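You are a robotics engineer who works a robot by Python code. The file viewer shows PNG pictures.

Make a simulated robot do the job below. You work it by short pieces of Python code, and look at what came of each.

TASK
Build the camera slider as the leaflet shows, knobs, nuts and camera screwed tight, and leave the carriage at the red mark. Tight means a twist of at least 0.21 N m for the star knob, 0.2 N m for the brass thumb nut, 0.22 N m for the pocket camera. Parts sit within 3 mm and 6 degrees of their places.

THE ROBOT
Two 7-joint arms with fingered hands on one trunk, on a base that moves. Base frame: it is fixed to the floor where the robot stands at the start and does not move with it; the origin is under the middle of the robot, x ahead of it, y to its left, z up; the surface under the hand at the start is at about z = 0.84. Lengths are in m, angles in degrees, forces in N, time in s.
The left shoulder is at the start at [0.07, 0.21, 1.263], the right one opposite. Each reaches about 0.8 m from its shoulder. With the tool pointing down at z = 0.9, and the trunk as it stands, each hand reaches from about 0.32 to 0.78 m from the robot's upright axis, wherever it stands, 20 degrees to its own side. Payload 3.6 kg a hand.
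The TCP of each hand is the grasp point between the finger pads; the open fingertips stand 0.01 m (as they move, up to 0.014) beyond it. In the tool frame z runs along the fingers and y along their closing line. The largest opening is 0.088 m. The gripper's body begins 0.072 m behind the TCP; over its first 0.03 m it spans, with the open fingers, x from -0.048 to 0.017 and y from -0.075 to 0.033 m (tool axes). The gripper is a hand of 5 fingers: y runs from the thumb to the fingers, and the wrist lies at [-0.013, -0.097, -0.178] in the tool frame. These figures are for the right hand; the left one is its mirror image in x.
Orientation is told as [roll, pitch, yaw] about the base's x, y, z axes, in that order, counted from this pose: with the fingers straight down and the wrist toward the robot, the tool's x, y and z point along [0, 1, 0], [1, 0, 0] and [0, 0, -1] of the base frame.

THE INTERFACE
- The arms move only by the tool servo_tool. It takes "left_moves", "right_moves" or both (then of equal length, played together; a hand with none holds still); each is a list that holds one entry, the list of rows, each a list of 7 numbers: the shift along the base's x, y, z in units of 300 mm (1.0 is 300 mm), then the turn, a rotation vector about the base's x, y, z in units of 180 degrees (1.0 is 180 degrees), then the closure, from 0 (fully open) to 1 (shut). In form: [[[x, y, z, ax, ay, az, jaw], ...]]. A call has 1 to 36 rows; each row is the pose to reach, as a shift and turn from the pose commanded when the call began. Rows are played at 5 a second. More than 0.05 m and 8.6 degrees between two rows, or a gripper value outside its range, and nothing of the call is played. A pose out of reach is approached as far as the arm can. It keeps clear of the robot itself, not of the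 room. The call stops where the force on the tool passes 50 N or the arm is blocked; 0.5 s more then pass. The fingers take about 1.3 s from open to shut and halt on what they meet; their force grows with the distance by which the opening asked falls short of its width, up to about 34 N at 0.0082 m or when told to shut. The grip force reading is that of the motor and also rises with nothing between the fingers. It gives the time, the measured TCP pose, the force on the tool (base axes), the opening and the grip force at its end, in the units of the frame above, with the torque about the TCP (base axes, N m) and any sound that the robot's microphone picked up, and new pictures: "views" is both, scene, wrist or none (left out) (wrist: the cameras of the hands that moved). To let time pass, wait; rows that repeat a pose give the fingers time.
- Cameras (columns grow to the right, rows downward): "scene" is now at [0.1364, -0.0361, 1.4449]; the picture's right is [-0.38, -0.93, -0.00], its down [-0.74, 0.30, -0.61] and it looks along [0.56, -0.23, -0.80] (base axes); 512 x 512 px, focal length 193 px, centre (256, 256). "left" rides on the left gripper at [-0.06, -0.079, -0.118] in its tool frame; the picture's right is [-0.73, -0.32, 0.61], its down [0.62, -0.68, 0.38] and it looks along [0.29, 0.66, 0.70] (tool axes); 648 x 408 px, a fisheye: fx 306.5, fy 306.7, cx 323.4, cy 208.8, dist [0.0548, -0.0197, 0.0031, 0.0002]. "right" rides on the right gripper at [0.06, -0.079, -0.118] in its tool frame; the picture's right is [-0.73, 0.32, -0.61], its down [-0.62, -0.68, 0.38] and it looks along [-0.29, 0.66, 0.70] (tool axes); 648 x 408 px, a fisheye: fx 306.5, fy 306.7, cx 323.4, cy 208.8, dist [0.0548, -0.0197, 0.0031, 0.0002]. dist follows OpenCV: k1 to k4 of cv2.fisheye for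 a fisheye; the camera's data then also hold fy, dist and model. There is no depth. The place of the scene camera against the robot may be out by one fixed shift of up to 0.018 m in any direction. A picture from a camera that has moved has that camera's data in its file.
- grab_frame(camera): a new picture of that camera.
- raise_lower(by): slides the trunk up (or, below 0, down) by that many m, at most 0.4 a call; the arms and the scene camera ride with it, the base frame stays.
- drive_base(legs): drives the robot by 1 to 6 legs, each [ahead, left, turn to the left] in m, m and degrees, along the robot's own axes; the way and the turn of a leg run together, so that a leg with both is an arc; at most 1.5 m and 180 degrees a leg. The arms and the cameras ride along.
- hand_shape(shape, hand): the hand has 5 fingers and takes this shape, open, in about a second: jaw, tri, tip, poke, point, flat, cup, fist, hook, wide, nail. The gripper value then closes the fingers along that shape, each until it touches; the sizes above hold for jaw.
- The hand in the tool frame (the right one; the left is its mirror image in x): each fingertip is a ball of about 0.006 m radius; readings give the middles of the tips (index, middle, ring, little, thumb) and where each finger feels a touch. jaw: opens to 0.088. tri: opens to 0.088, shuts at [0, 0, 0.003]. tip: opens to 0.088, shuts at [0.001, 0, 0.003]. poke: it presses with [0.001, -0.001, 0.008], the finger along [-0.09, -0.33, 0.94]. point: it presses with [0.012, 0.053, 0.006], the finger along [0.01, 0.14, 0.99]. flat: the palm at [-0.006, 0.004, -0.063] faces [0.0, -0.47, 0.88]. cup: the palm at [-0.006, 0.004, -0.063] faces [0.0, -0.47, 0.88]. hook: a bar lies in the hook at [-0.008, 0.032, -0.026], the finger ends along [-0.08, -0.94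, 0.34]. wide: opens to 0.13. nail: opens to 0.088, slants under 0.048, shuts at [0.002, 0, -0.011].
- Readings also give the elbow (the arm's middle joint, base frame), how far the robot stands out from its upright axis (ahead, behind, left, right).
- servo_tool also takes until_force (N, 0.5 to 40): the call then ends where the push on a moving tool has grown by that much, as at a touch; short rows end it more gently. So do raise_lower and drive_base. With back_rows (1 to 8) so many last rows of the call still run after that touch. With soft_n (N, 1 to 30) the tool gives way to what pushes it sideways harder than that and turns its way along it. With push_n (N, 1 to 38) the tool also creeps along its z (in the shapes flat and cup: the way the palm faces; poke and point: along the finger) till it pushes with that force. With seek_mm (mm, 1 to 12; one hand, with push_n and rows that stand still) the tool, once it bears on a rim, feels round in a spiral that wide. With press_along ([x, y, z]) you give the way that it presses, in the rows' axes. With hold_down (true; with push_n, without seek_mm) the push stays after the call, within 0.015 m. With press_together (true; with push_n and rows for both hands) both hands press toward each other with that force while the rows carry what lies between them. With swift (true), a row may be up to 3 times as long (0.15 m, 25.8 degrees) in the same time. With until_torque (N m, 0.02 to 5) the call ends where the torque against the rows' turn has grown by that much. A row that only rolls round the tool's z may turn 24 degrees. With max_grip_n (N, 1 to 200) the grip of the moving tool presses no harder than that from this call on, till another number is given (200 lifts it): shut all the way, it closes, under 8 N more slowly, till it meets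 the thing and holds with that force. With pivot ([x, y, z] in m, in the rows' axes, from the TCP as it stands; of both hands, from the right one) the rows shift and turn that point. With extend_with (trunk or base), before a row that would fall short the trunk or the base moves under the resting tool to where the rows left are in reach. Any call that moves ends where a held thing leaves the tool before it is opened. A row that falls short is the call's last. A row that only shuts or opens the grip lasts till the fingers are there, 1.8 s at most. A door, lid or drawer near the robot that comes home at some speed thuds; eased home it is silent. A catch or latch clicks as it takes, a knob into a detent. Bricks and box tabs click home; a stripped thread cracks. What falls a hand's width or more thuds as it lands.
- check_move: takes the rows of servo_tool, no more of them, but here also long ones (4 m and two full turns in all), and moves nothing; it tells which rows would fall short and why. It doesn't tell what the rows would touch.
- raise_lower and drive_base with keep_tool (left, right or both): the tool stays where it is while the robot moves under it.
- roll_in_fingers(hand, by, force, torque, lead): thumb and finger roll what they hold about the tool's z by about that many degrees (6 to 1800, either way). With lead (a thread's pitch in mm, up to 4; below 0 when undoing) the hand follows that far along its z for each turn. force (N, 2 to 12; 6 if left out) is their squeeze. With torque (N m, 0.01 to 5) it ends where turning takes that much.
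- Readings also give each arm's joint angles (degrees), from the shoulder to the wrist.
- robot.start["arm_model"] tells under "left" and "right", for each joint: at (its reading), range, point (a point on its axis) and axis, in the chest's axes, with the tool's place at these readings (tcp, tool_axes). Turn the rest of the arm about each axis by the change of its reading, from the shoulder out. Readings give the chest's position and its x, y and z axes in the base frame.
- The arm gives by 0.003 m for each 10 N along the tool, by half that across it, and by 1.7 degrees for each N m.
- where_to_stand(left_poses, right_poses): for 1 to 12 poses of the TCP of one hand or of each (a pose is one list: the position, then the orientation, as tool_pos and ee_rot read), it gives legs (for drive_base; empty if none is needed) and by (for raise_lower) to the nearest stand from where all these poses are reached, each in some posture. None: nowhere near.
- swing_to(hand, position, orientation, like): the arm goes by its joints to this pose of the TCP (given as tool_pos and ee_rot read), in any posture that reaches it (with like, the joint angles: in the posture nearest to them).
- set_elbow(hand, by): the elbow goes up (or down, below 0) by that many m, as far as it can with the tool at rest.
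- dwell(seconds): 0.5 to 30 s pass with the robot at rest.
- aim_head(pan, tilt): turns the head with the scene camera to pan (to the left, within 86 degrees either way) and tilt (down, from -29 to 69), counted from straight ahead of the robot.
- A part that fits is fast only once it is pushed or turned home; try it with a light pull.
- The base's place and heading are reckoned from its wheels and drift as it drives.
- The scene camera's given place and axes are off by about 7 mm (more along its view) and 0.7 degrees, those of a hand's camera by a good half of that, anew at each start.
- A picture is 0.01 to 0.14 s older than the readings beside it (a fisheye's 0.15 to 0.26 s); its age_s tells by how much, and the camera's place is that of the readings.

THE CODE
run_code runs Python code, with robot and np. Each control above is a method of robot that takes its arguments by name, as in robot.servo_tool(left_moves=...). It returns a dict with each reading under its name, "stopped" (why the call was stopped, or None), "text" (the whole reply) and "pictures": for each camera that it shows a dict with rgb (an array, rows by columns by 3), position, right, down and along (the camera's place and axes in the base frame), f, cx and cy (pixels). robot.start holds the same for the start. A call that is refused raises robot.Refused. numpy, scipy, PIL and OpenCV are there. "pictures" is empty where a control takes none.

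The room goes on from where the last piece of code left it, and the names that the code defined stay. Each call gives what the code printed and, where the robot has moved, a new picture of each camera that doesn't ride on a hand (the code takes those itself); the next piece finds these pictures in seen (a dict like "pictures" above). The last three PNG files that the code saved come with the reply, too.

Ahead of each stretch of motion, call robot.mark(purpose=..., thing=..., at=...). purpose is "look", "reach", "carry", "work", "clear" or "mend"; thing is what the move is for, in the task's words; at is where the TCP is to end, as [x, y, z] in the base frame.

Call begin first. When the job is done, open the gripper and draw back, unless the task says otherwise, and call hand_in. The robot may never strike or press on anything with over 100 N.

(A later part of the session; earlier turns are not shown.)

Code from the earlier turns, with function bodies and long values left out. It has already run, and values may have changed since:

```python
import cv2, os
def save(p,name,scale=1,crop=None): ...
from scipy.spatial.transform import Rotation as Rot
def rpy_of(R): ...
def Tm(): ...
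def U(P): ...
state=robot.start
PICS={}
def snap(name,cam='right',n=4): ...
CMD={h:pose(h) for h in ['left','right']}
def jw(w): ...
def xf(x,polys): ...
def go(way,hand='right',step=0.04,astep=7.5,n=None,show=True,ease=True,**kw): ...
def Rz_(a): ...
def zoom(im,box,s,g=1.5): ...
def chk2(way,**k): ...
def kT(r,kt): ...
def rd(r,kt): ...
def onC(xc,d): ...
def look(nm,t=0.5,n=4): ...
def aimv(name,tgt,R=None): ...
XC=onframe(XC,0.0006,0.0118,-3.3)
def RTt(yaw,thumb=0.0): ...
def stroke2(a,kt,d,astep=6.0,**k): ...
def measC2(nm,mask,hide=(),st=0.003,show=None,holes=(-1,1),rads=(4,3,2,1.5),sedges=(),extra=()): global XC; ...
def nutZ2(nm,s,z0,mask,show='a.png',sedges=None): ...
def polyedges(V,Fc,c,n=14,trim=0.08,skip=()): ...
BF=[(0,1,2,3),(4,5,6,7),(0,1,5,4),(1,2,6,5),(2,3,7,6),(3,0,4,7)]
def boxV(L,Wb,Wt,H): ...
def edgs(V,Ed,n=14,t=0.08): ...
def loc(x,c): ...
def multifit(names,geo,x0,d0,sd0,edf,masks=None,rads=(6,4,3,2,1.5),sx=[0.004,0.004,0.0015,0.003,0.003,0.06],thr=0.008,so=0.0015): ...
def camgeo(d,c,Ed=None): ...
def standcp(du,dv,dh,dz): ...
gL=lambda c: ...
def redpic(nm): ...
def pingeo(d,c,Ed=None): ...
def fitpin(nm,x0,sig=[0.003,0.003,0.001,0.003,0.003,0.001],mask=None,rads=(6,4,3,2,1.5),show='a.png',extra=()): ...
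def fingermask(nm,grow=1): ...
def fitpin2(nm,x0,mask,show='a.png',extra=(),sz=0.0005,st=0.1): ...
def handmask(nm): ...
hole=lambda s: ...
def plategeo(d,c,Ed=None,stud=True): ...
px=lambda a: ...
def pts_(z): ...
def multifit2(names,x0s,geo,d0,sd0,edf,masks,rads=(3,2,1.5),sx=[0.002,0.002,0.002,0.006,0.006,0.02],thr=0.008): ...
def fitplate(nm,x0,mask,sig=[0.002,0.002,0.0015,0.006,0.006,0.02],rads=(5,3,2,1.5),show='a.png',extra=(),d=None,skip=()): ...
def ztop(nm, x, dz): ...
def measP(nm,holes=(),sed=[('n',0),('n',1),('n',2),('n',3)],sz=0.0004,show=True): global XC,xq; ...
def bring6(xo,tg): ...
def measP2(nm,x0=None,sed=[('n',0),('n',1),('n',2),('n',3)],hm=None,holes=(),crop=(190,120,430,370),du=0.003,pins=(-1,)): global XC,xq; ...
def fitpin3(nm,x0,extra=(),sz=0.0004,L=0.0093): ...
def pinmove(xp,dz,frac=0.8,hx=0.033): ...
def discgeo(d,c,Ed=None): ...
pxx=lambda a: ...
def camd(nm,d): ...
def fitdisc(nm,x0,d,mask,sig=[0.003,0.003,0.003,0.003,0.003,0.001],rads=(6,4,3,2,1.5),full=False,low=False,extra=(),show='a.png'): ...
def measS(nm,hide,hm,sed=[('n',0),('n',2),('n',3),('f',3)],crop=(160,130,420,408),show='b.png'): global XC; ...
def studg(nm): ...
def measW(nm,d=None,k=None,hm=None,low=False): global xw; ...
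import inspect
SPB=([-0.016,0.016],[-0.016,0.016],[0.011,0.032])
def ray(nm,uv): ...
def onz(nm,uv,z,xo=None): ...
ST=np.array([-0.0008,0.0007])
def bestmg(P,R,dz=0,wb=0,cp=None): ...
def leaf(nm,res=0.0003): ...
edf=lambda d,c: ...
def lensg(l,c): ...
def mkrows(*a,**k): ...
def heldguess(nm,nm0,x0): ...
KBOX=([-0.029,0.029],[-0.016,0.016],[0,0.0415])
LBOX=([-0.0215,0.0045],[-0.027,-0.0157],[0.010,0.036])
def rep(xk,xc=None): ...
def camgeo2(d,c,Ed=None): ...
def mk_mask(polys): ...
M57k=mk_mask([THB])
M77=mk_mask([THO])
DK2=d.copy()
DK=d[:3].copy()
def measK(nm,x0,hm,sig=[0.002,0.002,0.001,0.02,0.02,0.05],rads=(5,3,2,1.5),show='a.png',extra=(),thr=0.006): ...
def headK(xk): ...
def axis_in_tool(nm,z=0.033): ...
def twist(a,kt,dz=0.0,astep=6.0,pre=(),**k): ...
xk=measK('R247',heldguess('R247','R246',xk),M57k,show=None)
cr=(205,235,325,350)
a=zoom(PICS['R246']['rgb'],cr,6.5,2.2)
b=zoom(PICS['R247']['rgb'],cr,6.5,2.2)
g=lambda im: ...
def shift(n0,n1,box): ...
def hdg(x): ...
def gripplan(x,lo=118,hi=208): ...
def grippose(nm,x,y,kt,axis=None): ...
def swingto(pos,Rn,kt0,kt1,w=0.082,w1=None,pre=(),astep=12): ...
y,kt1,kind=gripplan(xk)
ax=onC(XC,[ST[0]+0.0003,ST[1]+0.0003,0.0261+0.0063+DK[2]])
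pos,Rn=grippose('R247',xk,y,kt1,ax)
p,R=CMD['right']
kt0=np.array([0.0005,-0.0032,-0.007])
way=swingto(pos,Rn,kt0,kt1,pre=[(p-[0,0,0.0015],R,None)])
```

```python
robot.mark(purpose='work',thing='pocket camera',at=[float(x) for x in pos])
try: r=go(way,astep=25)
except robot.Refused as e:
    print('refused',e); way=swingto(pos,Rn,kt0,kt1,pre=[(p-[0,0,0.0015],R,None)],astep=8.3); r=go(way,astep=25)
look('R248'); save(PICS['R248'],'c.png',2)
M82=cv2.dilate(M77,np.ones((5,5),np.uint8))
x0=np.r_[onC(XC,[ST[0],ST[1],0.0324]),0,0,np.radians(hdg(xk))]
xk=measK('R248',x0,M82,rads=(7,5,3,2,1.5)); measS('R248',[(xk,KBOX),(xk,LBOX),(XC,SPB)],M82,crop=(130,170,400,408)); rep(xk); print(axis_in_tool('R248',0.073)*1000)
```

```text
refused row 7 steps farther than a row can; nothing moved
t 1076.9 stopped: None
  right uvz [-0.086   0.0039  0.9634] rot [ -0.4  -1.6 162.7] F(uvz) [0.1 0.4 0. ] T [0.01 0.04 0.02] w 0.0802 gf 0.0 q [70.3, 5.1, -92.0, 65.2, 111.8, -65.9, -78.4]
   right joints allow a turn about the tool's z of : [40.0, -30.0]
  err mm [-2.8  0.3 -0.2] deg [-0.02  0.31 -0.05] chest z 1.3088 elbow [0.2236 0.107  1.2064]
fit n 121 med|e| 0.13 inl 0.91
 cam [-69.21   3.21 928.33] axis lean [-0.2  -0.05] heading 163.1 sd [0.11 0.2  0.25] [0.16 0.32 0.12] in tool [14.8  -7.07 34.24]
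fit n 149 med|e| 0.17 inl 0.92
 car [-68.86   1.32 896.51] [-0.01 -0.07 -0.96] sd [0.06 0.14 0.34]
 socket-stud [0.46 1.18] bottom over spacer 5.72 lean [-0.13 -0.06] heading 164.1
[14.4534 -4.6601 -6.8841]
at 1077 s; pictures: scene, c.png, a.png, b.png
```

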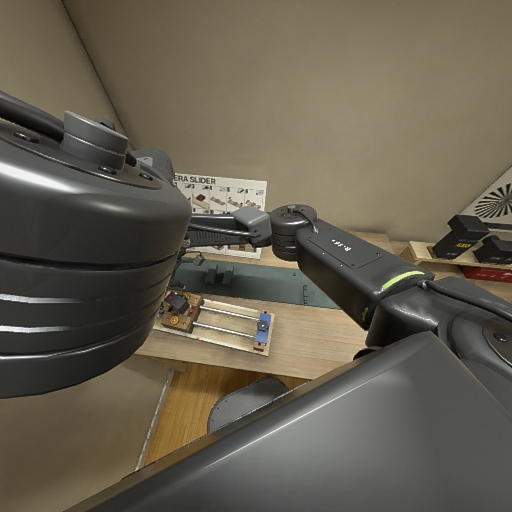

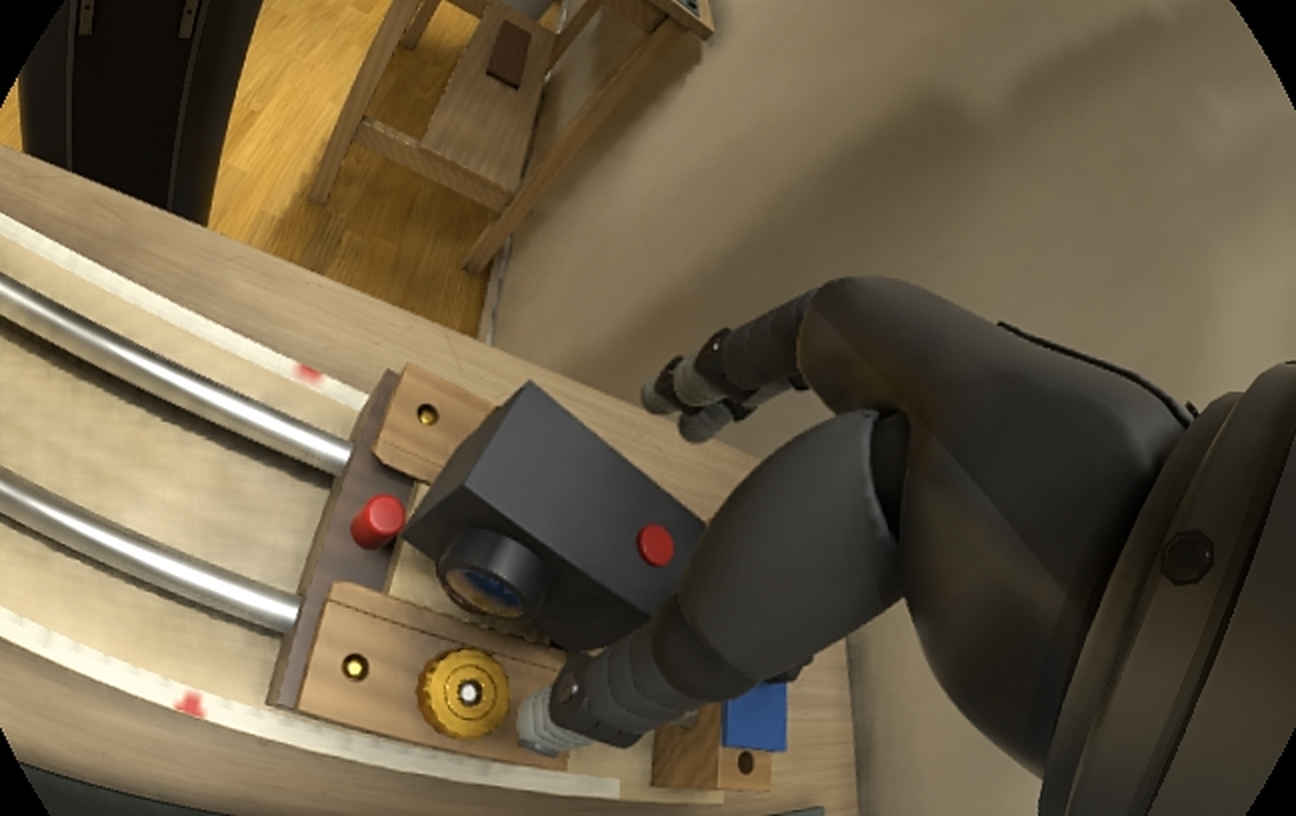

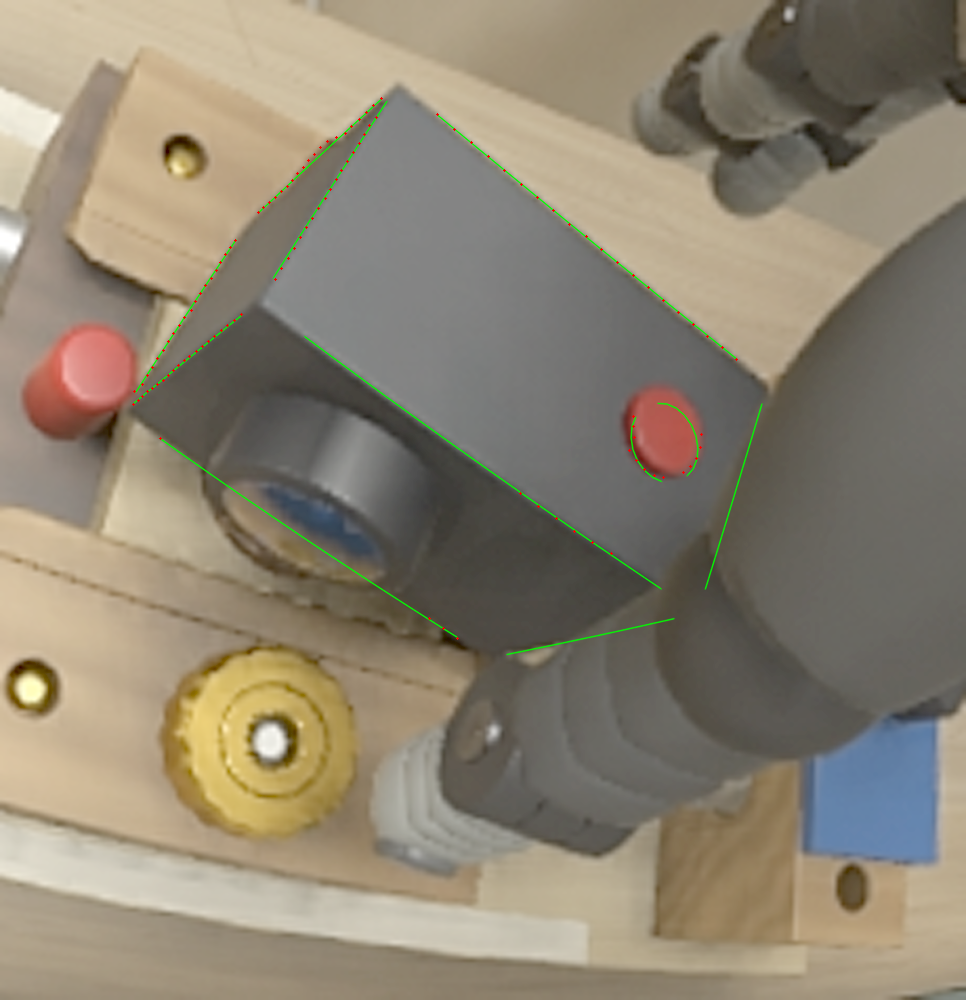

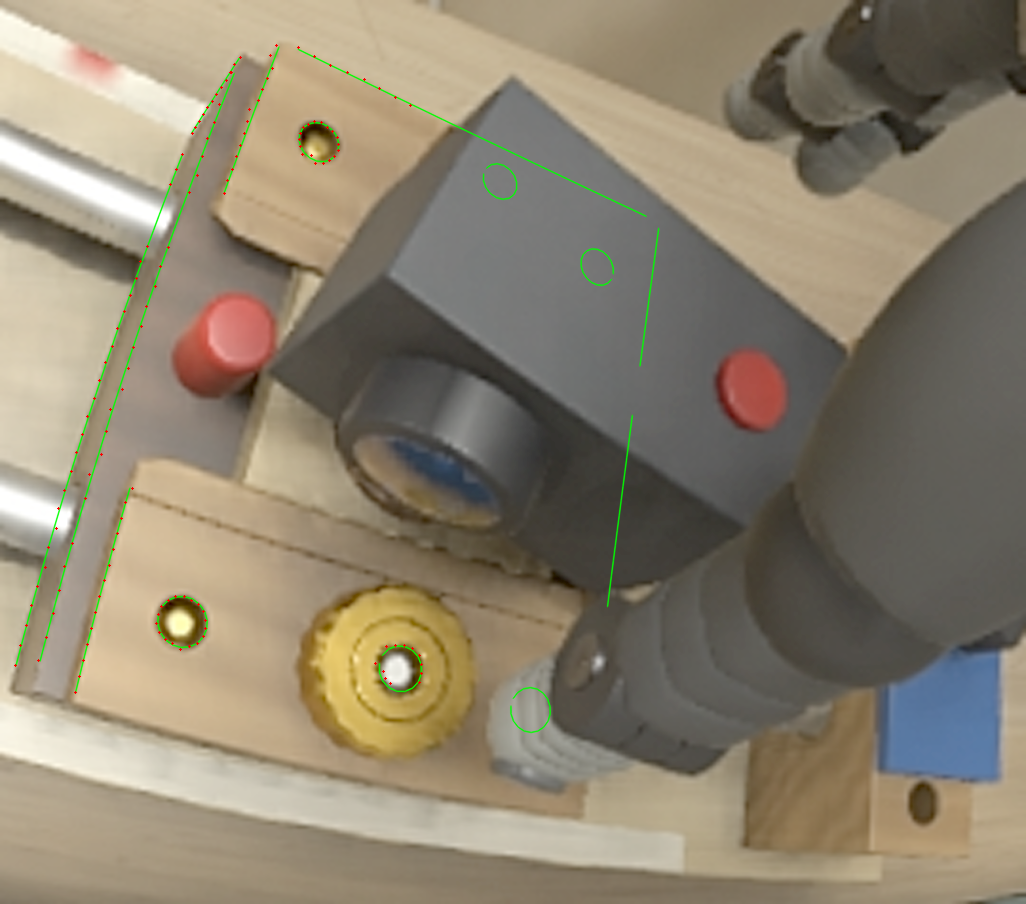

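```python
def camgeo2(d,c,Ed=None):
    V=boxV(d[0],d[1],d[1],d[2]); Ed=polyedges(V,BF,c) if Ed is None else Ed
    return edgs(V,Ed,n=20,t=0.06)
def axisU(xk):
    a=xf(xk,[np.array([[0,0,DK[2]]])])[0][0]; b=onC(XC,[ST[0]+0.0003,ST[1]+0.0006,0]); m=a.copy(); m[:2]=0.6*a[:2]+0.4*b[:2]; return m
def quarter(nm,xk,a=-90,grip=8,tq=0.14,astep=8.2):
    y,kt,kind=gripplan(xk); pos,Rn=grippose(nm,xk,y,kt,axisU(xk)); p,R=CMD['right']
    d=R.T@(pos-p); dr=np.degrees(Rot.from_matrix(Rn@R.T).as_rotvec()); print(' kind',kind,'yaw %.1f'%y,'shift',(d*1000).round(1),'rot',dr.round(1))
    assert np.linalg.norm(d)<0.006 and np.linalg.norm(dr)<8
    w={0:0.068,2:0.068}.get(kind,0.05)
    r=twist(a,kt,dz=0.00127*a/360,astep=astep,pre=[(pos,Rn,jw(w)),(pos,Rn,1.0)],max_grip_n=grip,until_torque=tq); rd(r,kt)
    return r,kt
xk=measK('R248',xk,M82,show=None); rep(xk)
r,ktc=quarter('R248',xk)
snap('R249'); save(PICS['R249'],'c.png',2)
```

```text
fit n 118 med|e| 0.08 inl 0.97
 cam [-69.2    3.22 928.41] axis lean [-0.15  0.08] heading 163.1 sd [0.13 0.25 0.29] [0.15 0.27 0.12] in tool [14.8  -7.09 34.16]
 socket-stud [0.47 1.2 ] bottom over spacer 5.80 lean [-0.08  0.08] heading 164.1
 kind 1 yaw 163.1 shift [ 0.5 -2.4  0.2] rot [-0.4  0.2  0.4]
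  t 1082.7 None yaw 73.2 F [ 0.4 -1.4 -0.5] twist 0.01 w 0.0422 gf 7.8 tips [[6.6, 40.2, 5.0], [-6.6, 17.7, 4.3], [-21.4, -4.1, -55.3], [-0.1, -21.9, 2.4]] [False, True, False, False, True] []
at 1083 s; pictures: scene, c.png
```

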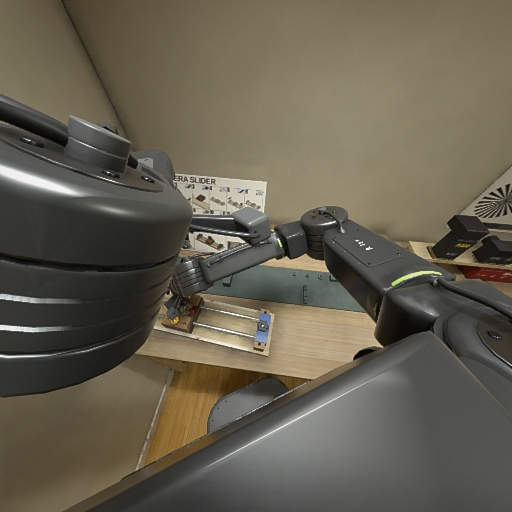

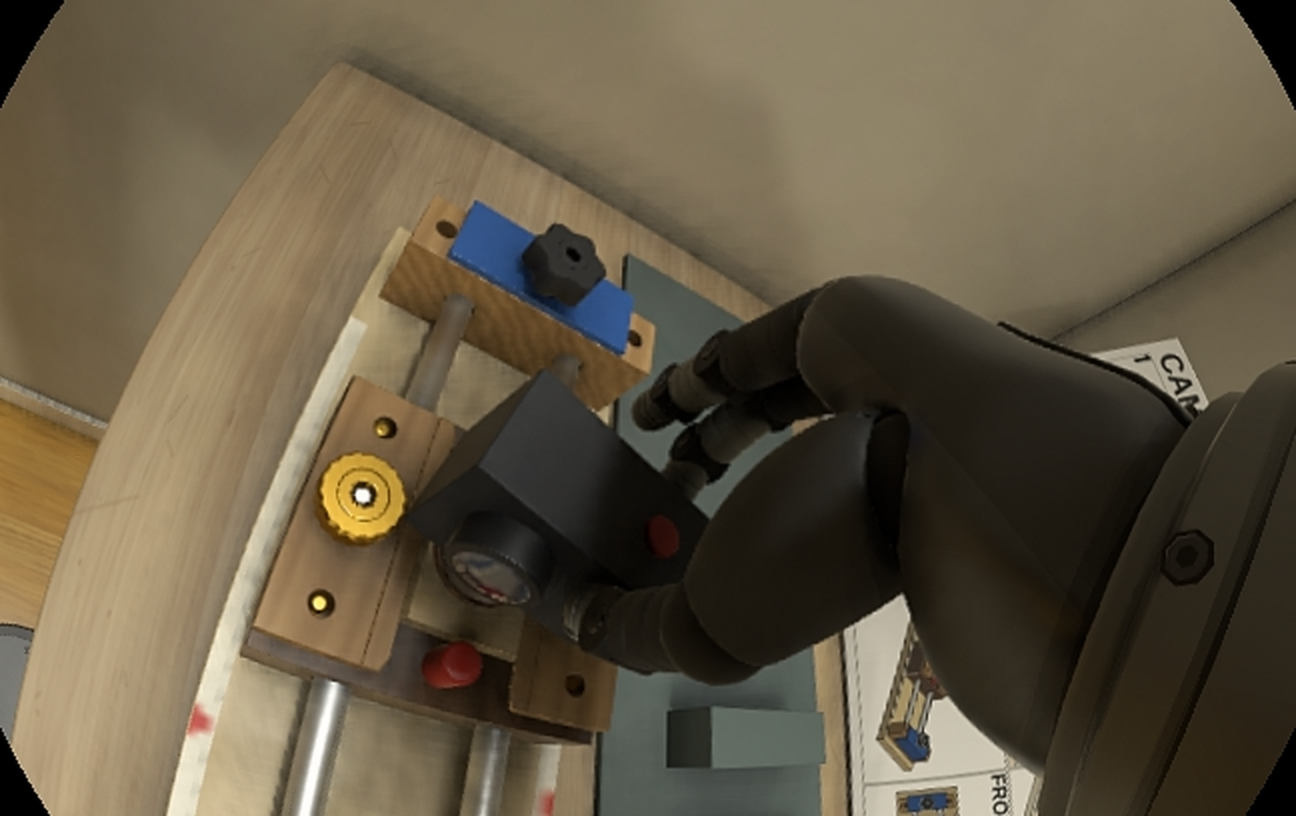

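```python
NP=[249]
def nxt(): NP[0]+=1; return 'R%d'%NP[0]
M31k=mk_mask([[(436,205),(410,206),(385,220),(362,240),(348,262),(341,288),(315,292),(296,288),(278,296),(277,318),(295,330),(330,340),(380,348),(450,310),(515,408),(648,408),(648,170),(440,132),(400,135),(355,152),(330,178),(312,200),(312,222),(322,250),(345,256),(362,240),(372,218),(405,200)]])
def regrip(nm_prev,nm_held,xk,ktc,lo=118):
    hm=M31k if state['right_grip_width']<0.048 else M57k
    xg=heldguess(nm_held,nm_prev,xk); xg[:2]=onC(XC,[ST[0]+0.0003,ST[1]+0.0006,0])[:2]; xg[2]=xk[2]; xg[3:]=[0,0,np.radians(hdg(xg))]
    x=measK(nm_held,xg,hm,sig=[0.003,0.003,0.001,0.015,0.015,0.08],rads=(8,5,3,2,1.5),show='b.png',thr=0.004)
    y,kt1,kind=gripplan(x,lo,lo+90); top=xf(x,[np.array([[0,0,DK[2]]])])[0][0]
    top[1]=0.5*top[1]+0.5*onC(XC,[ST[0],ST[1]+0.0006,0])[1]
    pos,Rn=grippose(nm_held,x,y,kt1,top)
    way=swingto(pos,Rn,ktc,kt1,astep=8.3)
    robot.mark(purpose='work',thing='pocket camera',at=[float(v) for v in pos])
    r=go(way,astep=25,show=False); print(' swing',r['t'],r['stopped'],'F',(np.array(r['right_ft_force'])@Tm()).round(1))
    nm=nxt(); snap(nm); x[3:]=[0,0,np.radians(hdg(x))]
    x=measK(nm,x,M82,sig=[0.003,0.003,0.001,0.015,0.015,0.08],rads=(8,5,3,2,1.5)); measS(nm,[(x,KBOX),(x,LBOX),(XC,SPB)],M82,show=None); rep(x)
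    return nm,x
nm,xk=regrip('R248','R249',xk,ktc)
```

```text
fit n 104 med|e| 0.19 inl 0.88
 cam [-68.93   1.11 928.63] axis lean [0.3 3.5] heading 71.3 sd [0.31 0.15 0.4 ] [0.22 0.18 0.13] in tool [16.13 -4.24 33.4 ]
 swing 1086.9 None F [ 0.1 -0.2 -0.1]
fit n 84 med|e| 0.11 inl 0.94
 cam [-67.46   2.47 928.19] axis lean [-0.17  0.05] heading 72.7 sd [0.15 0.15 0.19] [0.17 0.17 0.16] in tool [ 0.76 -6.11 33.77]
fit n 145 med|e| 0.14 inl 0.93
 car [-67.73   0.57 896.54] [ 0.11  0.01 -0.58] sd [0.09 0.15 0.38]
 socket-stud [1.05 1.26] bottom over spacer 5.55 lean [-0.18  0.16] heading 73.3
at 1087 s; pictures: scene, b.png, a.png
```

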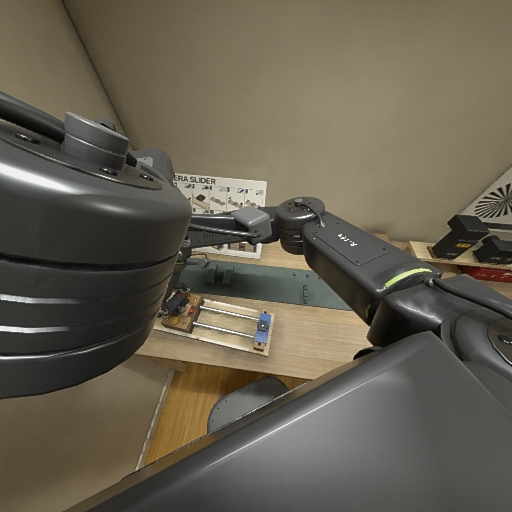

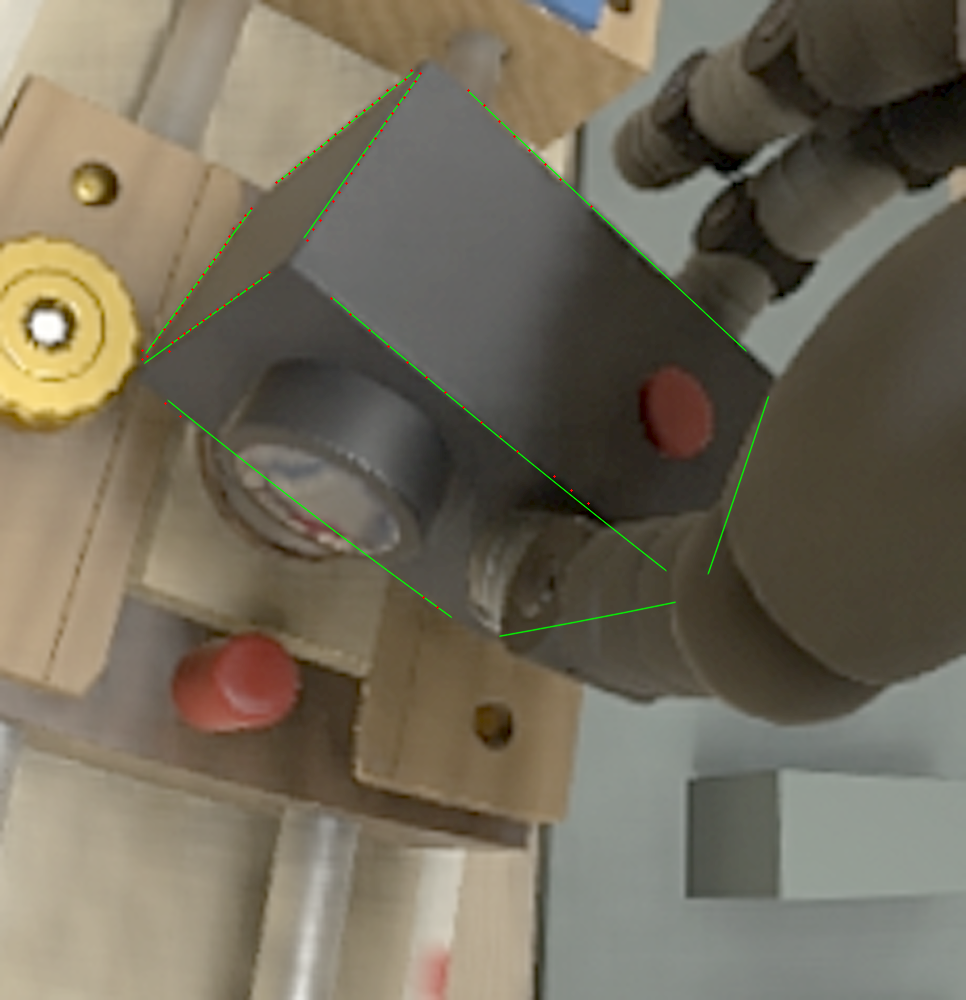

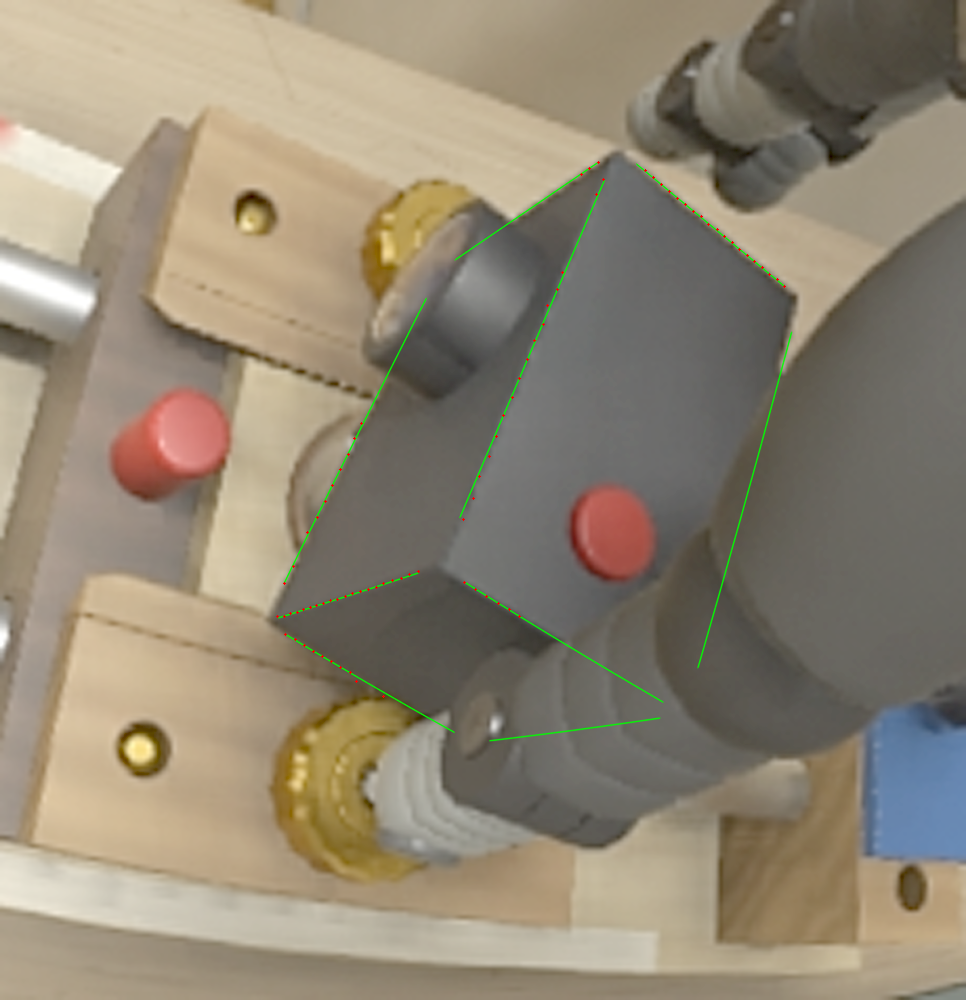

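```python
import io,contextlib
def quiet(f,*a,**k):
    with contextlib.redirect_stdout(io.StringIO()): return f(*a,**k)
DK20=DK2.copy(); XCs=XC.copy(); xks=xk.copy()
for s in(1.0,1.008,1.015):
    DK2=DK20*s; DK=DK2[:3].copy(); print('scale',s)
    for n_,h_,m_ in (('R244',-100,M57k),('R245',-143.6,M57k),('R246',162.6,M57k),('R248',163.1,M82),('R249',71.3,M31k),('R250',72.7,M82)):
        XC=XCs.copy(); x0=np.r_[-0.0688,0.002,0.9285,0,0,np.radians(h_)]
        x=quiet(measK,n_,x0,m_,sig=[0.003,0.003,0.003,0.03,0.03,0.05],rads=(8,5,3,2,1.5),show=None,thr=0.005); quiet(measS,n_,[(x,KBOX),(x,LBOX),(XC,SPB)],m_,show=None); print(n_,end=''); rep(x)
XC=XCs.copy()
```

```text
scale 1.0
R244 socket-stud [0.16 0.7 ] bottom over spacer 6.74 lean [-0.69  0.06] heading -99.0
R245 socket-stud [0.23 0.51] bottom over spacer 6.59 lean [-0.04  0.38] heading -142.4
R246 socket-stud [ 0.19 -0.35] bottom over spacer 6.33 lean [0.46 1.65] heading 163.7
R248 socket-stud [0.37 1.16] bottom over spacer 5.40 lean [-0.11  0.39] heading 164.1
R249 socket-stud [0.31 0.61] bottom over spacer 6.48 lean [-0.48 -0.81] heading 71.3
R250 socket-stud [0.98 1.25] bottom over spacer 5.36 lean [-0.17  0.23] heading 73.3
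scale 1.008
R244 socket-stud [-0.41  0.18] bottom over spacer 5.60 lean [-0.69  0.05] heading -99.0
R245 socket-stud [-0.55  0.53] bottom over spacer 5.46 lean [-0.04  0.38] heading -142.4
R246 socket-stud [-0.25  0.28] bottom over spacer 5.18 lean [0.46 1.65] heading 163.7
R248 socket-stud [-0.13  0.7 ] bottom over spacer 4.25 lean [-0.11  0.39] heading 164.1
R249 socket-stud [0.77 0.73] bottom over spacer 6.64 lean [-1.48 -2.33] heading 71.5
R250 socket-stud [0.36 0.82] bottom over spacer 4.21 lean [-0.17  0.23] heading 73.3
scale 1.015
R244 socket-stud [-0.91 -0.28] bottom over spacer 4.61 lean [-0.69  0.05] heading -99.0
R245 socket-stud [-1.22  0.54] bottom over spacer 4.47 lean [-0.04  0.38] heading -142.4
R246 socket-stud [-0.64  0.83] bottom over spacer 4.18 lean [0.45 1.65] heading 163.7
R248 socket-stud [0.1  1.99] bottom over spacer 4.90 lean [ 3.81 -1.66] heading 160.3
R249 socket-stud [0.36 1.13] bottom over spacer 5.73 lean [-1.47 -2.33] heading 71.5
R250 socket-stud [-0.19  0.44] bottom over spacer 3.21 lean [-0.17  0.22] heading 73.3
at 1087 s; pictures: none, as the robot has not moved
```

```python
DK2=DK20*1.01; DK=DK2[:3].copy(); ST=np.array([-0.0013,0.0006])
def gripplan(x,lo=118,hi=208):
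    h=hdg(x)
    for k in range(4):
        y=(h-90+90*k-lo)%360+lo
        if y<hi: break
    xo,zt={0:(0,-0.007),1:(0.013,-0.007),2:(0,-0.007),3:(-0.017,-0.005)}[k]
    return y,np.array([xo,-0.0022,zt]),k
HIST=[]
def regrip(xk,ktc,turned,lo=118,show='a.png'):
    p,R=CMD['right']; x=xk.copy(); x[3:]=[0,0,np.radians(hdg(xk)+turned)]; x[2]+=0.00127*turned/360
    y,kt1,kind=gripplan(x,lo,lo+90); y0=rpy_of(Tm().T@R)[2]
    yc=(hdg(x)-90+90*gripplan(xk)[2])
    Rn=Rz_((y-yc+180)%360-180)@R; pos=p+R@ktc-Rn@kt1
    way=swingto(pos,Rn,ktc,kt1,astep=8.3)
    robot.mark(purpose='work',thing='pocket camera',at=[float(v) for v in pos])
    r=go(way,astep=25,show=False); print(' swing',r['t'],r['stopped'],'F',(np.array(r['right_ft_force'])@Tm()).round(1))
    nm=nxt(); snap(nm)
    x=measK(nm,x,M82,sig=[0.003,0.003,0.0015,0.008,0.008,0.08],rads=(7,5,3,2,1.5),show=show); measS(nm,[(x,KBOX),(x,LBOX),(XC,SPB)],M82,show=None); rep(x); HIST.append((nm,x.copy(),XC.copy()))
    return nm,x
xk=measK(nm,xks,M82,sig=[0.003,0.003,0.003,0.008,0.008,0.08],show=None); measS(nm,[(xk,KBOX),(xk,LBOX),(XC,SPB)],M82,show=None); rep(xk)
r,ktc=quarter(nm,xk)
if r['stopped'] is None: nm,xk=regrip(xk,ktc,-90)
```

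```text
fit n 90 med|e| 0.12 inl 0.94
 cam [-68.27   1.92 926.72] axis lean [-0.13  0.03] heading 72.7 sd [0.14 0.15 0.19] [0.16 0.16 0.15] in tool [ 0.17 -5.38 35.27]
fit n 145 med|e| 0.15 inl 0.92
 car [-67.7    0.61 896.69] [ 0.2   0.03 -0.59] sd [0.09 0.15 0.39]
 socket-stud [0.7  0.81] bottom over spacer 3.93 lean [-0.17  0.22] heading 73.3
 kind 2 yaw 162.7 shift [-0.  -1.7  0.8] rot [-0.4 -0.4  1.3]
  t 1090.7 None yaw 72.5 F [ 1.6 -1.8 -1. ] twist 0.09 w 0.0521 gf 8.0 tips [[7.5, 32.0, 3.2], [-7.2, 34.0, 2.7], [-20.5, -3.6, -55.1], [1.6, -32.1, 2.2]] [True, True, False, False, True] []
 swing 1095.0 None F [ 0.9 -0.3  0.1]
fit n 99 med|e| 0.17 inl 0.97
 cam [-69.86   3.16 925.53] axis lean [-0.08  0.17] heading -15.2 sd [0.19 0.21 0.4 ] [0.21 0.15 0.19] in tool [-18.2   -2.77  37.59]
fit n 146 med|e| 0.16 inl 0.94
 car [-68.41   2.29 896.63] [ 0.2   0.12 -0.57] sd [0.1  0.12 0.3 ]
 socket-stud [-0.22  0.35] bottom over spacer 2.79 lean [-0.2   0.37] heading -14.6
at 1095 s; pictures: scene, a.png
```

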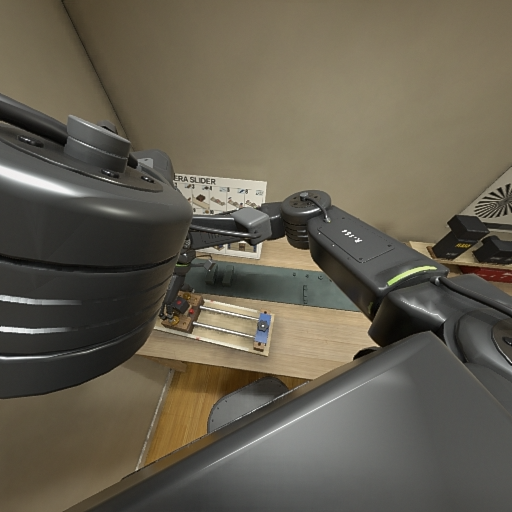

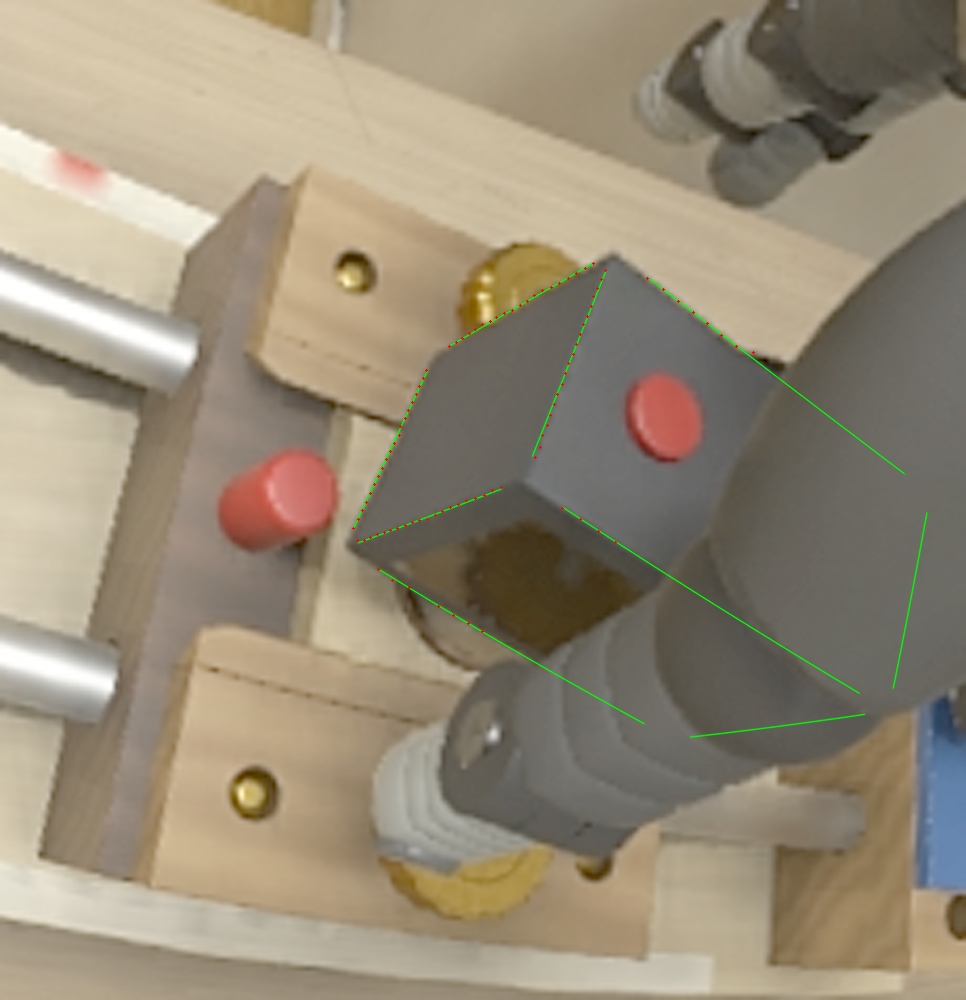

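```python
DR=np.array([0.0003,-0.001,0])
def twist(a,kt,dz=0.0,astep=6.0,pre=(),dr=(0,0,0),**k):
    p,R=CMD['right']
    if pre: p,R=pre[-1][0],pre[-1][1]
    c=p+R@np.array(kt); way=list(pre); n=int(np.ceil(abs(a)/astep)); D=Tm()@np.array(dr)+[0,0,dz]
    for i in range(1,n+1):
        Rn=Rz_(a*i/n)@R; way.append((c+D*i/n-Rn@np.array(kt),Rn,None))
    return go(way,astep=25,ease=False,show=False,**k)
def quarter(nm,xk,a=-90,grip=8,tq=0.14,astep=8.2):
    y,kt,kind=gripplan(xk); pos,Rn=grippose(nm,xk,y,kt,axisU(xk)); p,R=CMD['right']
    d=R.T@(pos-p); dr=np.degrees(Rot.from_matrix(Rn@R.T).as_rotvec()); print(' kind',kind,'yaw %.1f'%y,'shift',(d*1000).round(1),'rot',dr.round(1))
    assert np.linalg.norm(d)<0.006 and np.linalg.norm(dr)<8
    w={0:0.068,2:0.068}.get(kind,0.055)
    r=twist(a,kt,dz=0.00127*a/360,astep=astep,pre=[(pos,Rn,jw(w)),(pos,Rn,1.0)],dr=DR*a/-90,max_grip_n=grip,until_torque=tq); rd(r,kt)
    return r,kt
_src=inspect.getsource(regrip).replace("pos=p+R@ktc-Rn@kt1","pos=p+R@ktc-Rn@kt1-Tm()@DR*((y-yc+180)%360-180)/90")
exec(_src)
r,ktc=quarter(nm,xk); snap('Rh'); save(zoom(PICS['Rh']['rgb'],(170,170,400,408),4,1.8),'b.png')
if r['stopped'] is None: nm,xk=regrip(xk,ktc,-90)
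```

```text
kind 3 yaw 164.8 shift [-1.1 -0.4  1. ] rot [0.  0.2 2. ]
  t 1100.0 None yaw 74.9 F [-0.1 -0.6  0.2] twist 0.02 w 0.0277 gf 7.9 tips [[6.9, 18.5, 3.0], [-7.2, 19.6, 3.1], [-22.0, -4.2, -55.8], [1.6, -21.0, 1.7]] [True, True, False, False, True] []
 swing 1104.7 None F [0.4 0.3 0.1]
fit n 104 med|e| 0.18 inl 0.92
 cam [-70.02   3.12 926.  ] axis lean [-0.16  0.03] heading -104.9 sd [0.14 0.16 0.29] [0.16 0.15 0.12] in tool [ 1.34 -3.27 33.83]
fit n 146 med|e| 0.17 inl 0.91
 car [-68.81   2.12 896.88] [ 0.29  0.07 -1.01] sd [0.08 0.16 0.39]
 socket-stud [0.04 0.53] bottom over spacer 3.01 lean [-0.24  0.32] heading -103.9
at 1105 s; pictures: scene, b.png, a.png
```

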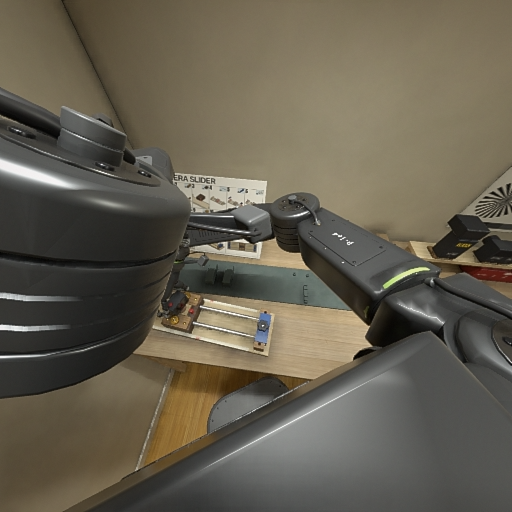

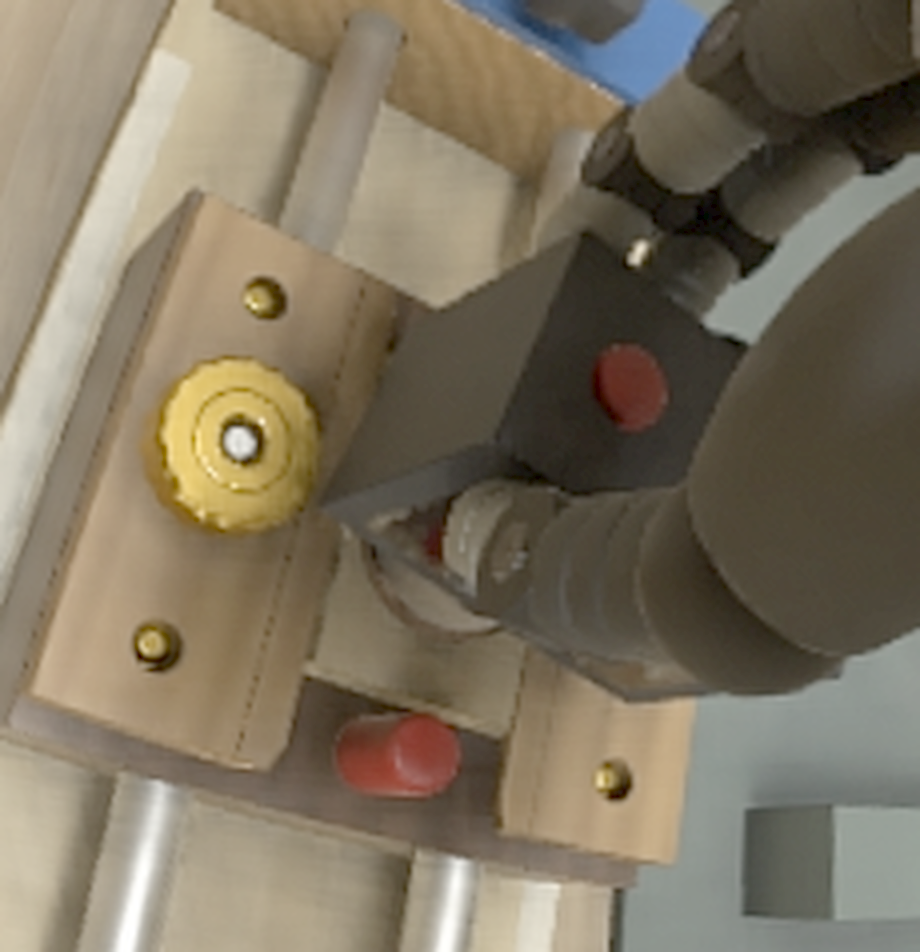

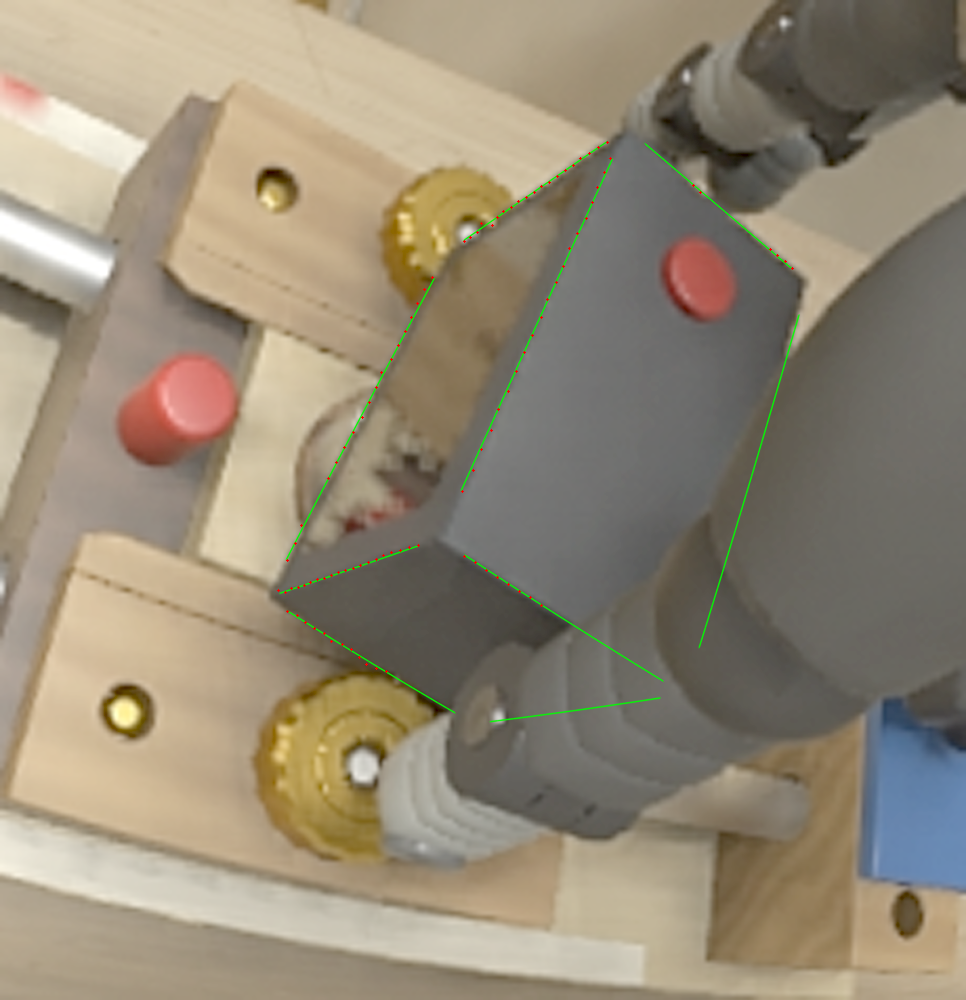

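```python
for i in range(4):
    r,ktc=quarter(nm,xk)
    if r['stopped'] is not None or abs(kT(r,ktc))>0.13: print('HALT'); break
    nm,xk=regrip(xk,ktc,-90)
```

```text
kind 0 yaw 165.1 shift [ 1.3 -0.1 -0.7] rot [0.  0.1 0.5]
  t 1108.9 None yaw 75.3 F [ 1.2 -1.1  0.4] twist 0.00 w 0.053 gf 7.7 tips [[7.6, 31.5, 2.8], [-6.6, 32.9, 2.8], [-21.8, -4.8, -53.7], [0.0, -33.2, 2.0]] [True, True, False, False, True] []
 swing 1113.4 None F [ 0.4  0.6 -0.1]
fit n 109 med|e| 0.11 inl 0.99
 cam [-67.2    4.41 924.54] axis lean [-0.25 -0.16] heading 167.0 sd [0.12 0.24 0.32] [0.17 0.31 0.12] in tool [12.68 -3.67 35.32]
fit n 149 med|e| 0.18 inl 0.93
 car [-67.14   3.41 895.98] [ 0.54 -0.1  -0.57] sd [0.06 0.15 0.33]
 socket-stud [1.28 0.67] bottom over spacer 2.44 lean [-0.15  0.38] heading 167.6
 kind 1 yaw 167.0 shift [-0.7  0.1  0.8] rot [-0.  -0.   1.6]
  t 1118.6 None yaw 77.0 F [ 1.3 -1.7 -0.9] twist 0.03 w 0.043 gf 8.1 tips [[6.7, 37.0, 5.8], [-8.2, 19.5, 2.8], [-21.2, -4.4, -55.7], [0.3, -20.2, 1.6]] [False, True, False, False, True] []
 swing 1123.0 None F [-0.3 -0.7 -0.3]
fit n 79 med|e| 0.13 inl 0.90
 cam [-69.43   2.76 925.54] axis lean [-0.06  0.01] heading 80.3 sd [0.17 0.18 0.38] [0.16 0.18 0.14] in tool [ 1.65 -2.7  33.69]
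fit n 142 med|e| 0.16 inl 0.92
 car [-69.09   2.14 897.31] [ 0.57 -0.07 -1.04] sd [0.09 0.18 0.42]
 socket-stud [0.99 0.29] bottom over spacer 2.12 lean [0.   0.58] heading 81.4
 kind 2 yaw 170.3 shift [ 1.4  0.5 -0.8] rot [-0.1 -0.   3.8]
  t 1126.7 None yaw 80.7 F [ 0.6 -0.   0.4] twist 0.03 w 0.0524 gf 7.6 tips [[7.3, 31.6, 3.3], [-7.7, 32.0, 2.3], [-21.3, -4.7, -55.5], [0.6, -33.8, 2.9]] [True, True, False, False, True] []
 swing 1131.1 None F [ 0.6 -0.6  0.5]
fit n 99 med|e| 0.11 inl 0.92
 cam [-68.56   3.4  925.34] axis lean [-0.1  -0.11] heading -7.9 sd [0.16 0.23 0.39] [0.19 0.14 0.17] in tool [-16.6   -4.11  37.51]
fit n 148 med|e| 0.18 inl 0.93
 car [-69.39   2.42 897.51] [ 0.44 -0.03 -1.05] sd [0.09 0.13 0.29]
 socket-stud [2.12 0.61] bottom over spacer 1.72 lean [-0.07  0.33] heading -6.9
 kind 3 yaw 172.1 shift [-0.3 -1.4  1. ] rot [0.1 0.3 1.5]
  t 1136.4 None yaw 81.9 F [ 1.2 -0.1 -0.1] twist 0.05 w 0.025 gf 7.9 tips [[8.2, 16.4, 4.5], [-7.5, 18.7, 3.3], [-20.4, -5.4, -54.2], [0.9, -23.7, 2.6]] [True, True, False, False, True] []
 swing 1140.8 None F [-0.2 -0.5  0.5]
fit n 100 med|e| 0.15 inl 0.94
 cam [-67.64   2.18 925.46] axis lean [-0.01 -0.24] heading -93.9 sd [0.15 0.21 0.41] [0.17 0.14 0.12] in tool [ 0.91 -2.8  32.83]
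fit n 174 med|e| 0.12 inl 0.93
 car [-68.34   1.32 897.3 ] [ 0.52  0.06 -0.54] sd [0.05 0.07 0.21]
 socket-stud [1.97 0.52] bottom over spacer 2.05 lean [-0.07  0.28] heading -93.3
at 1141 s; pictures: scene, a.png
```

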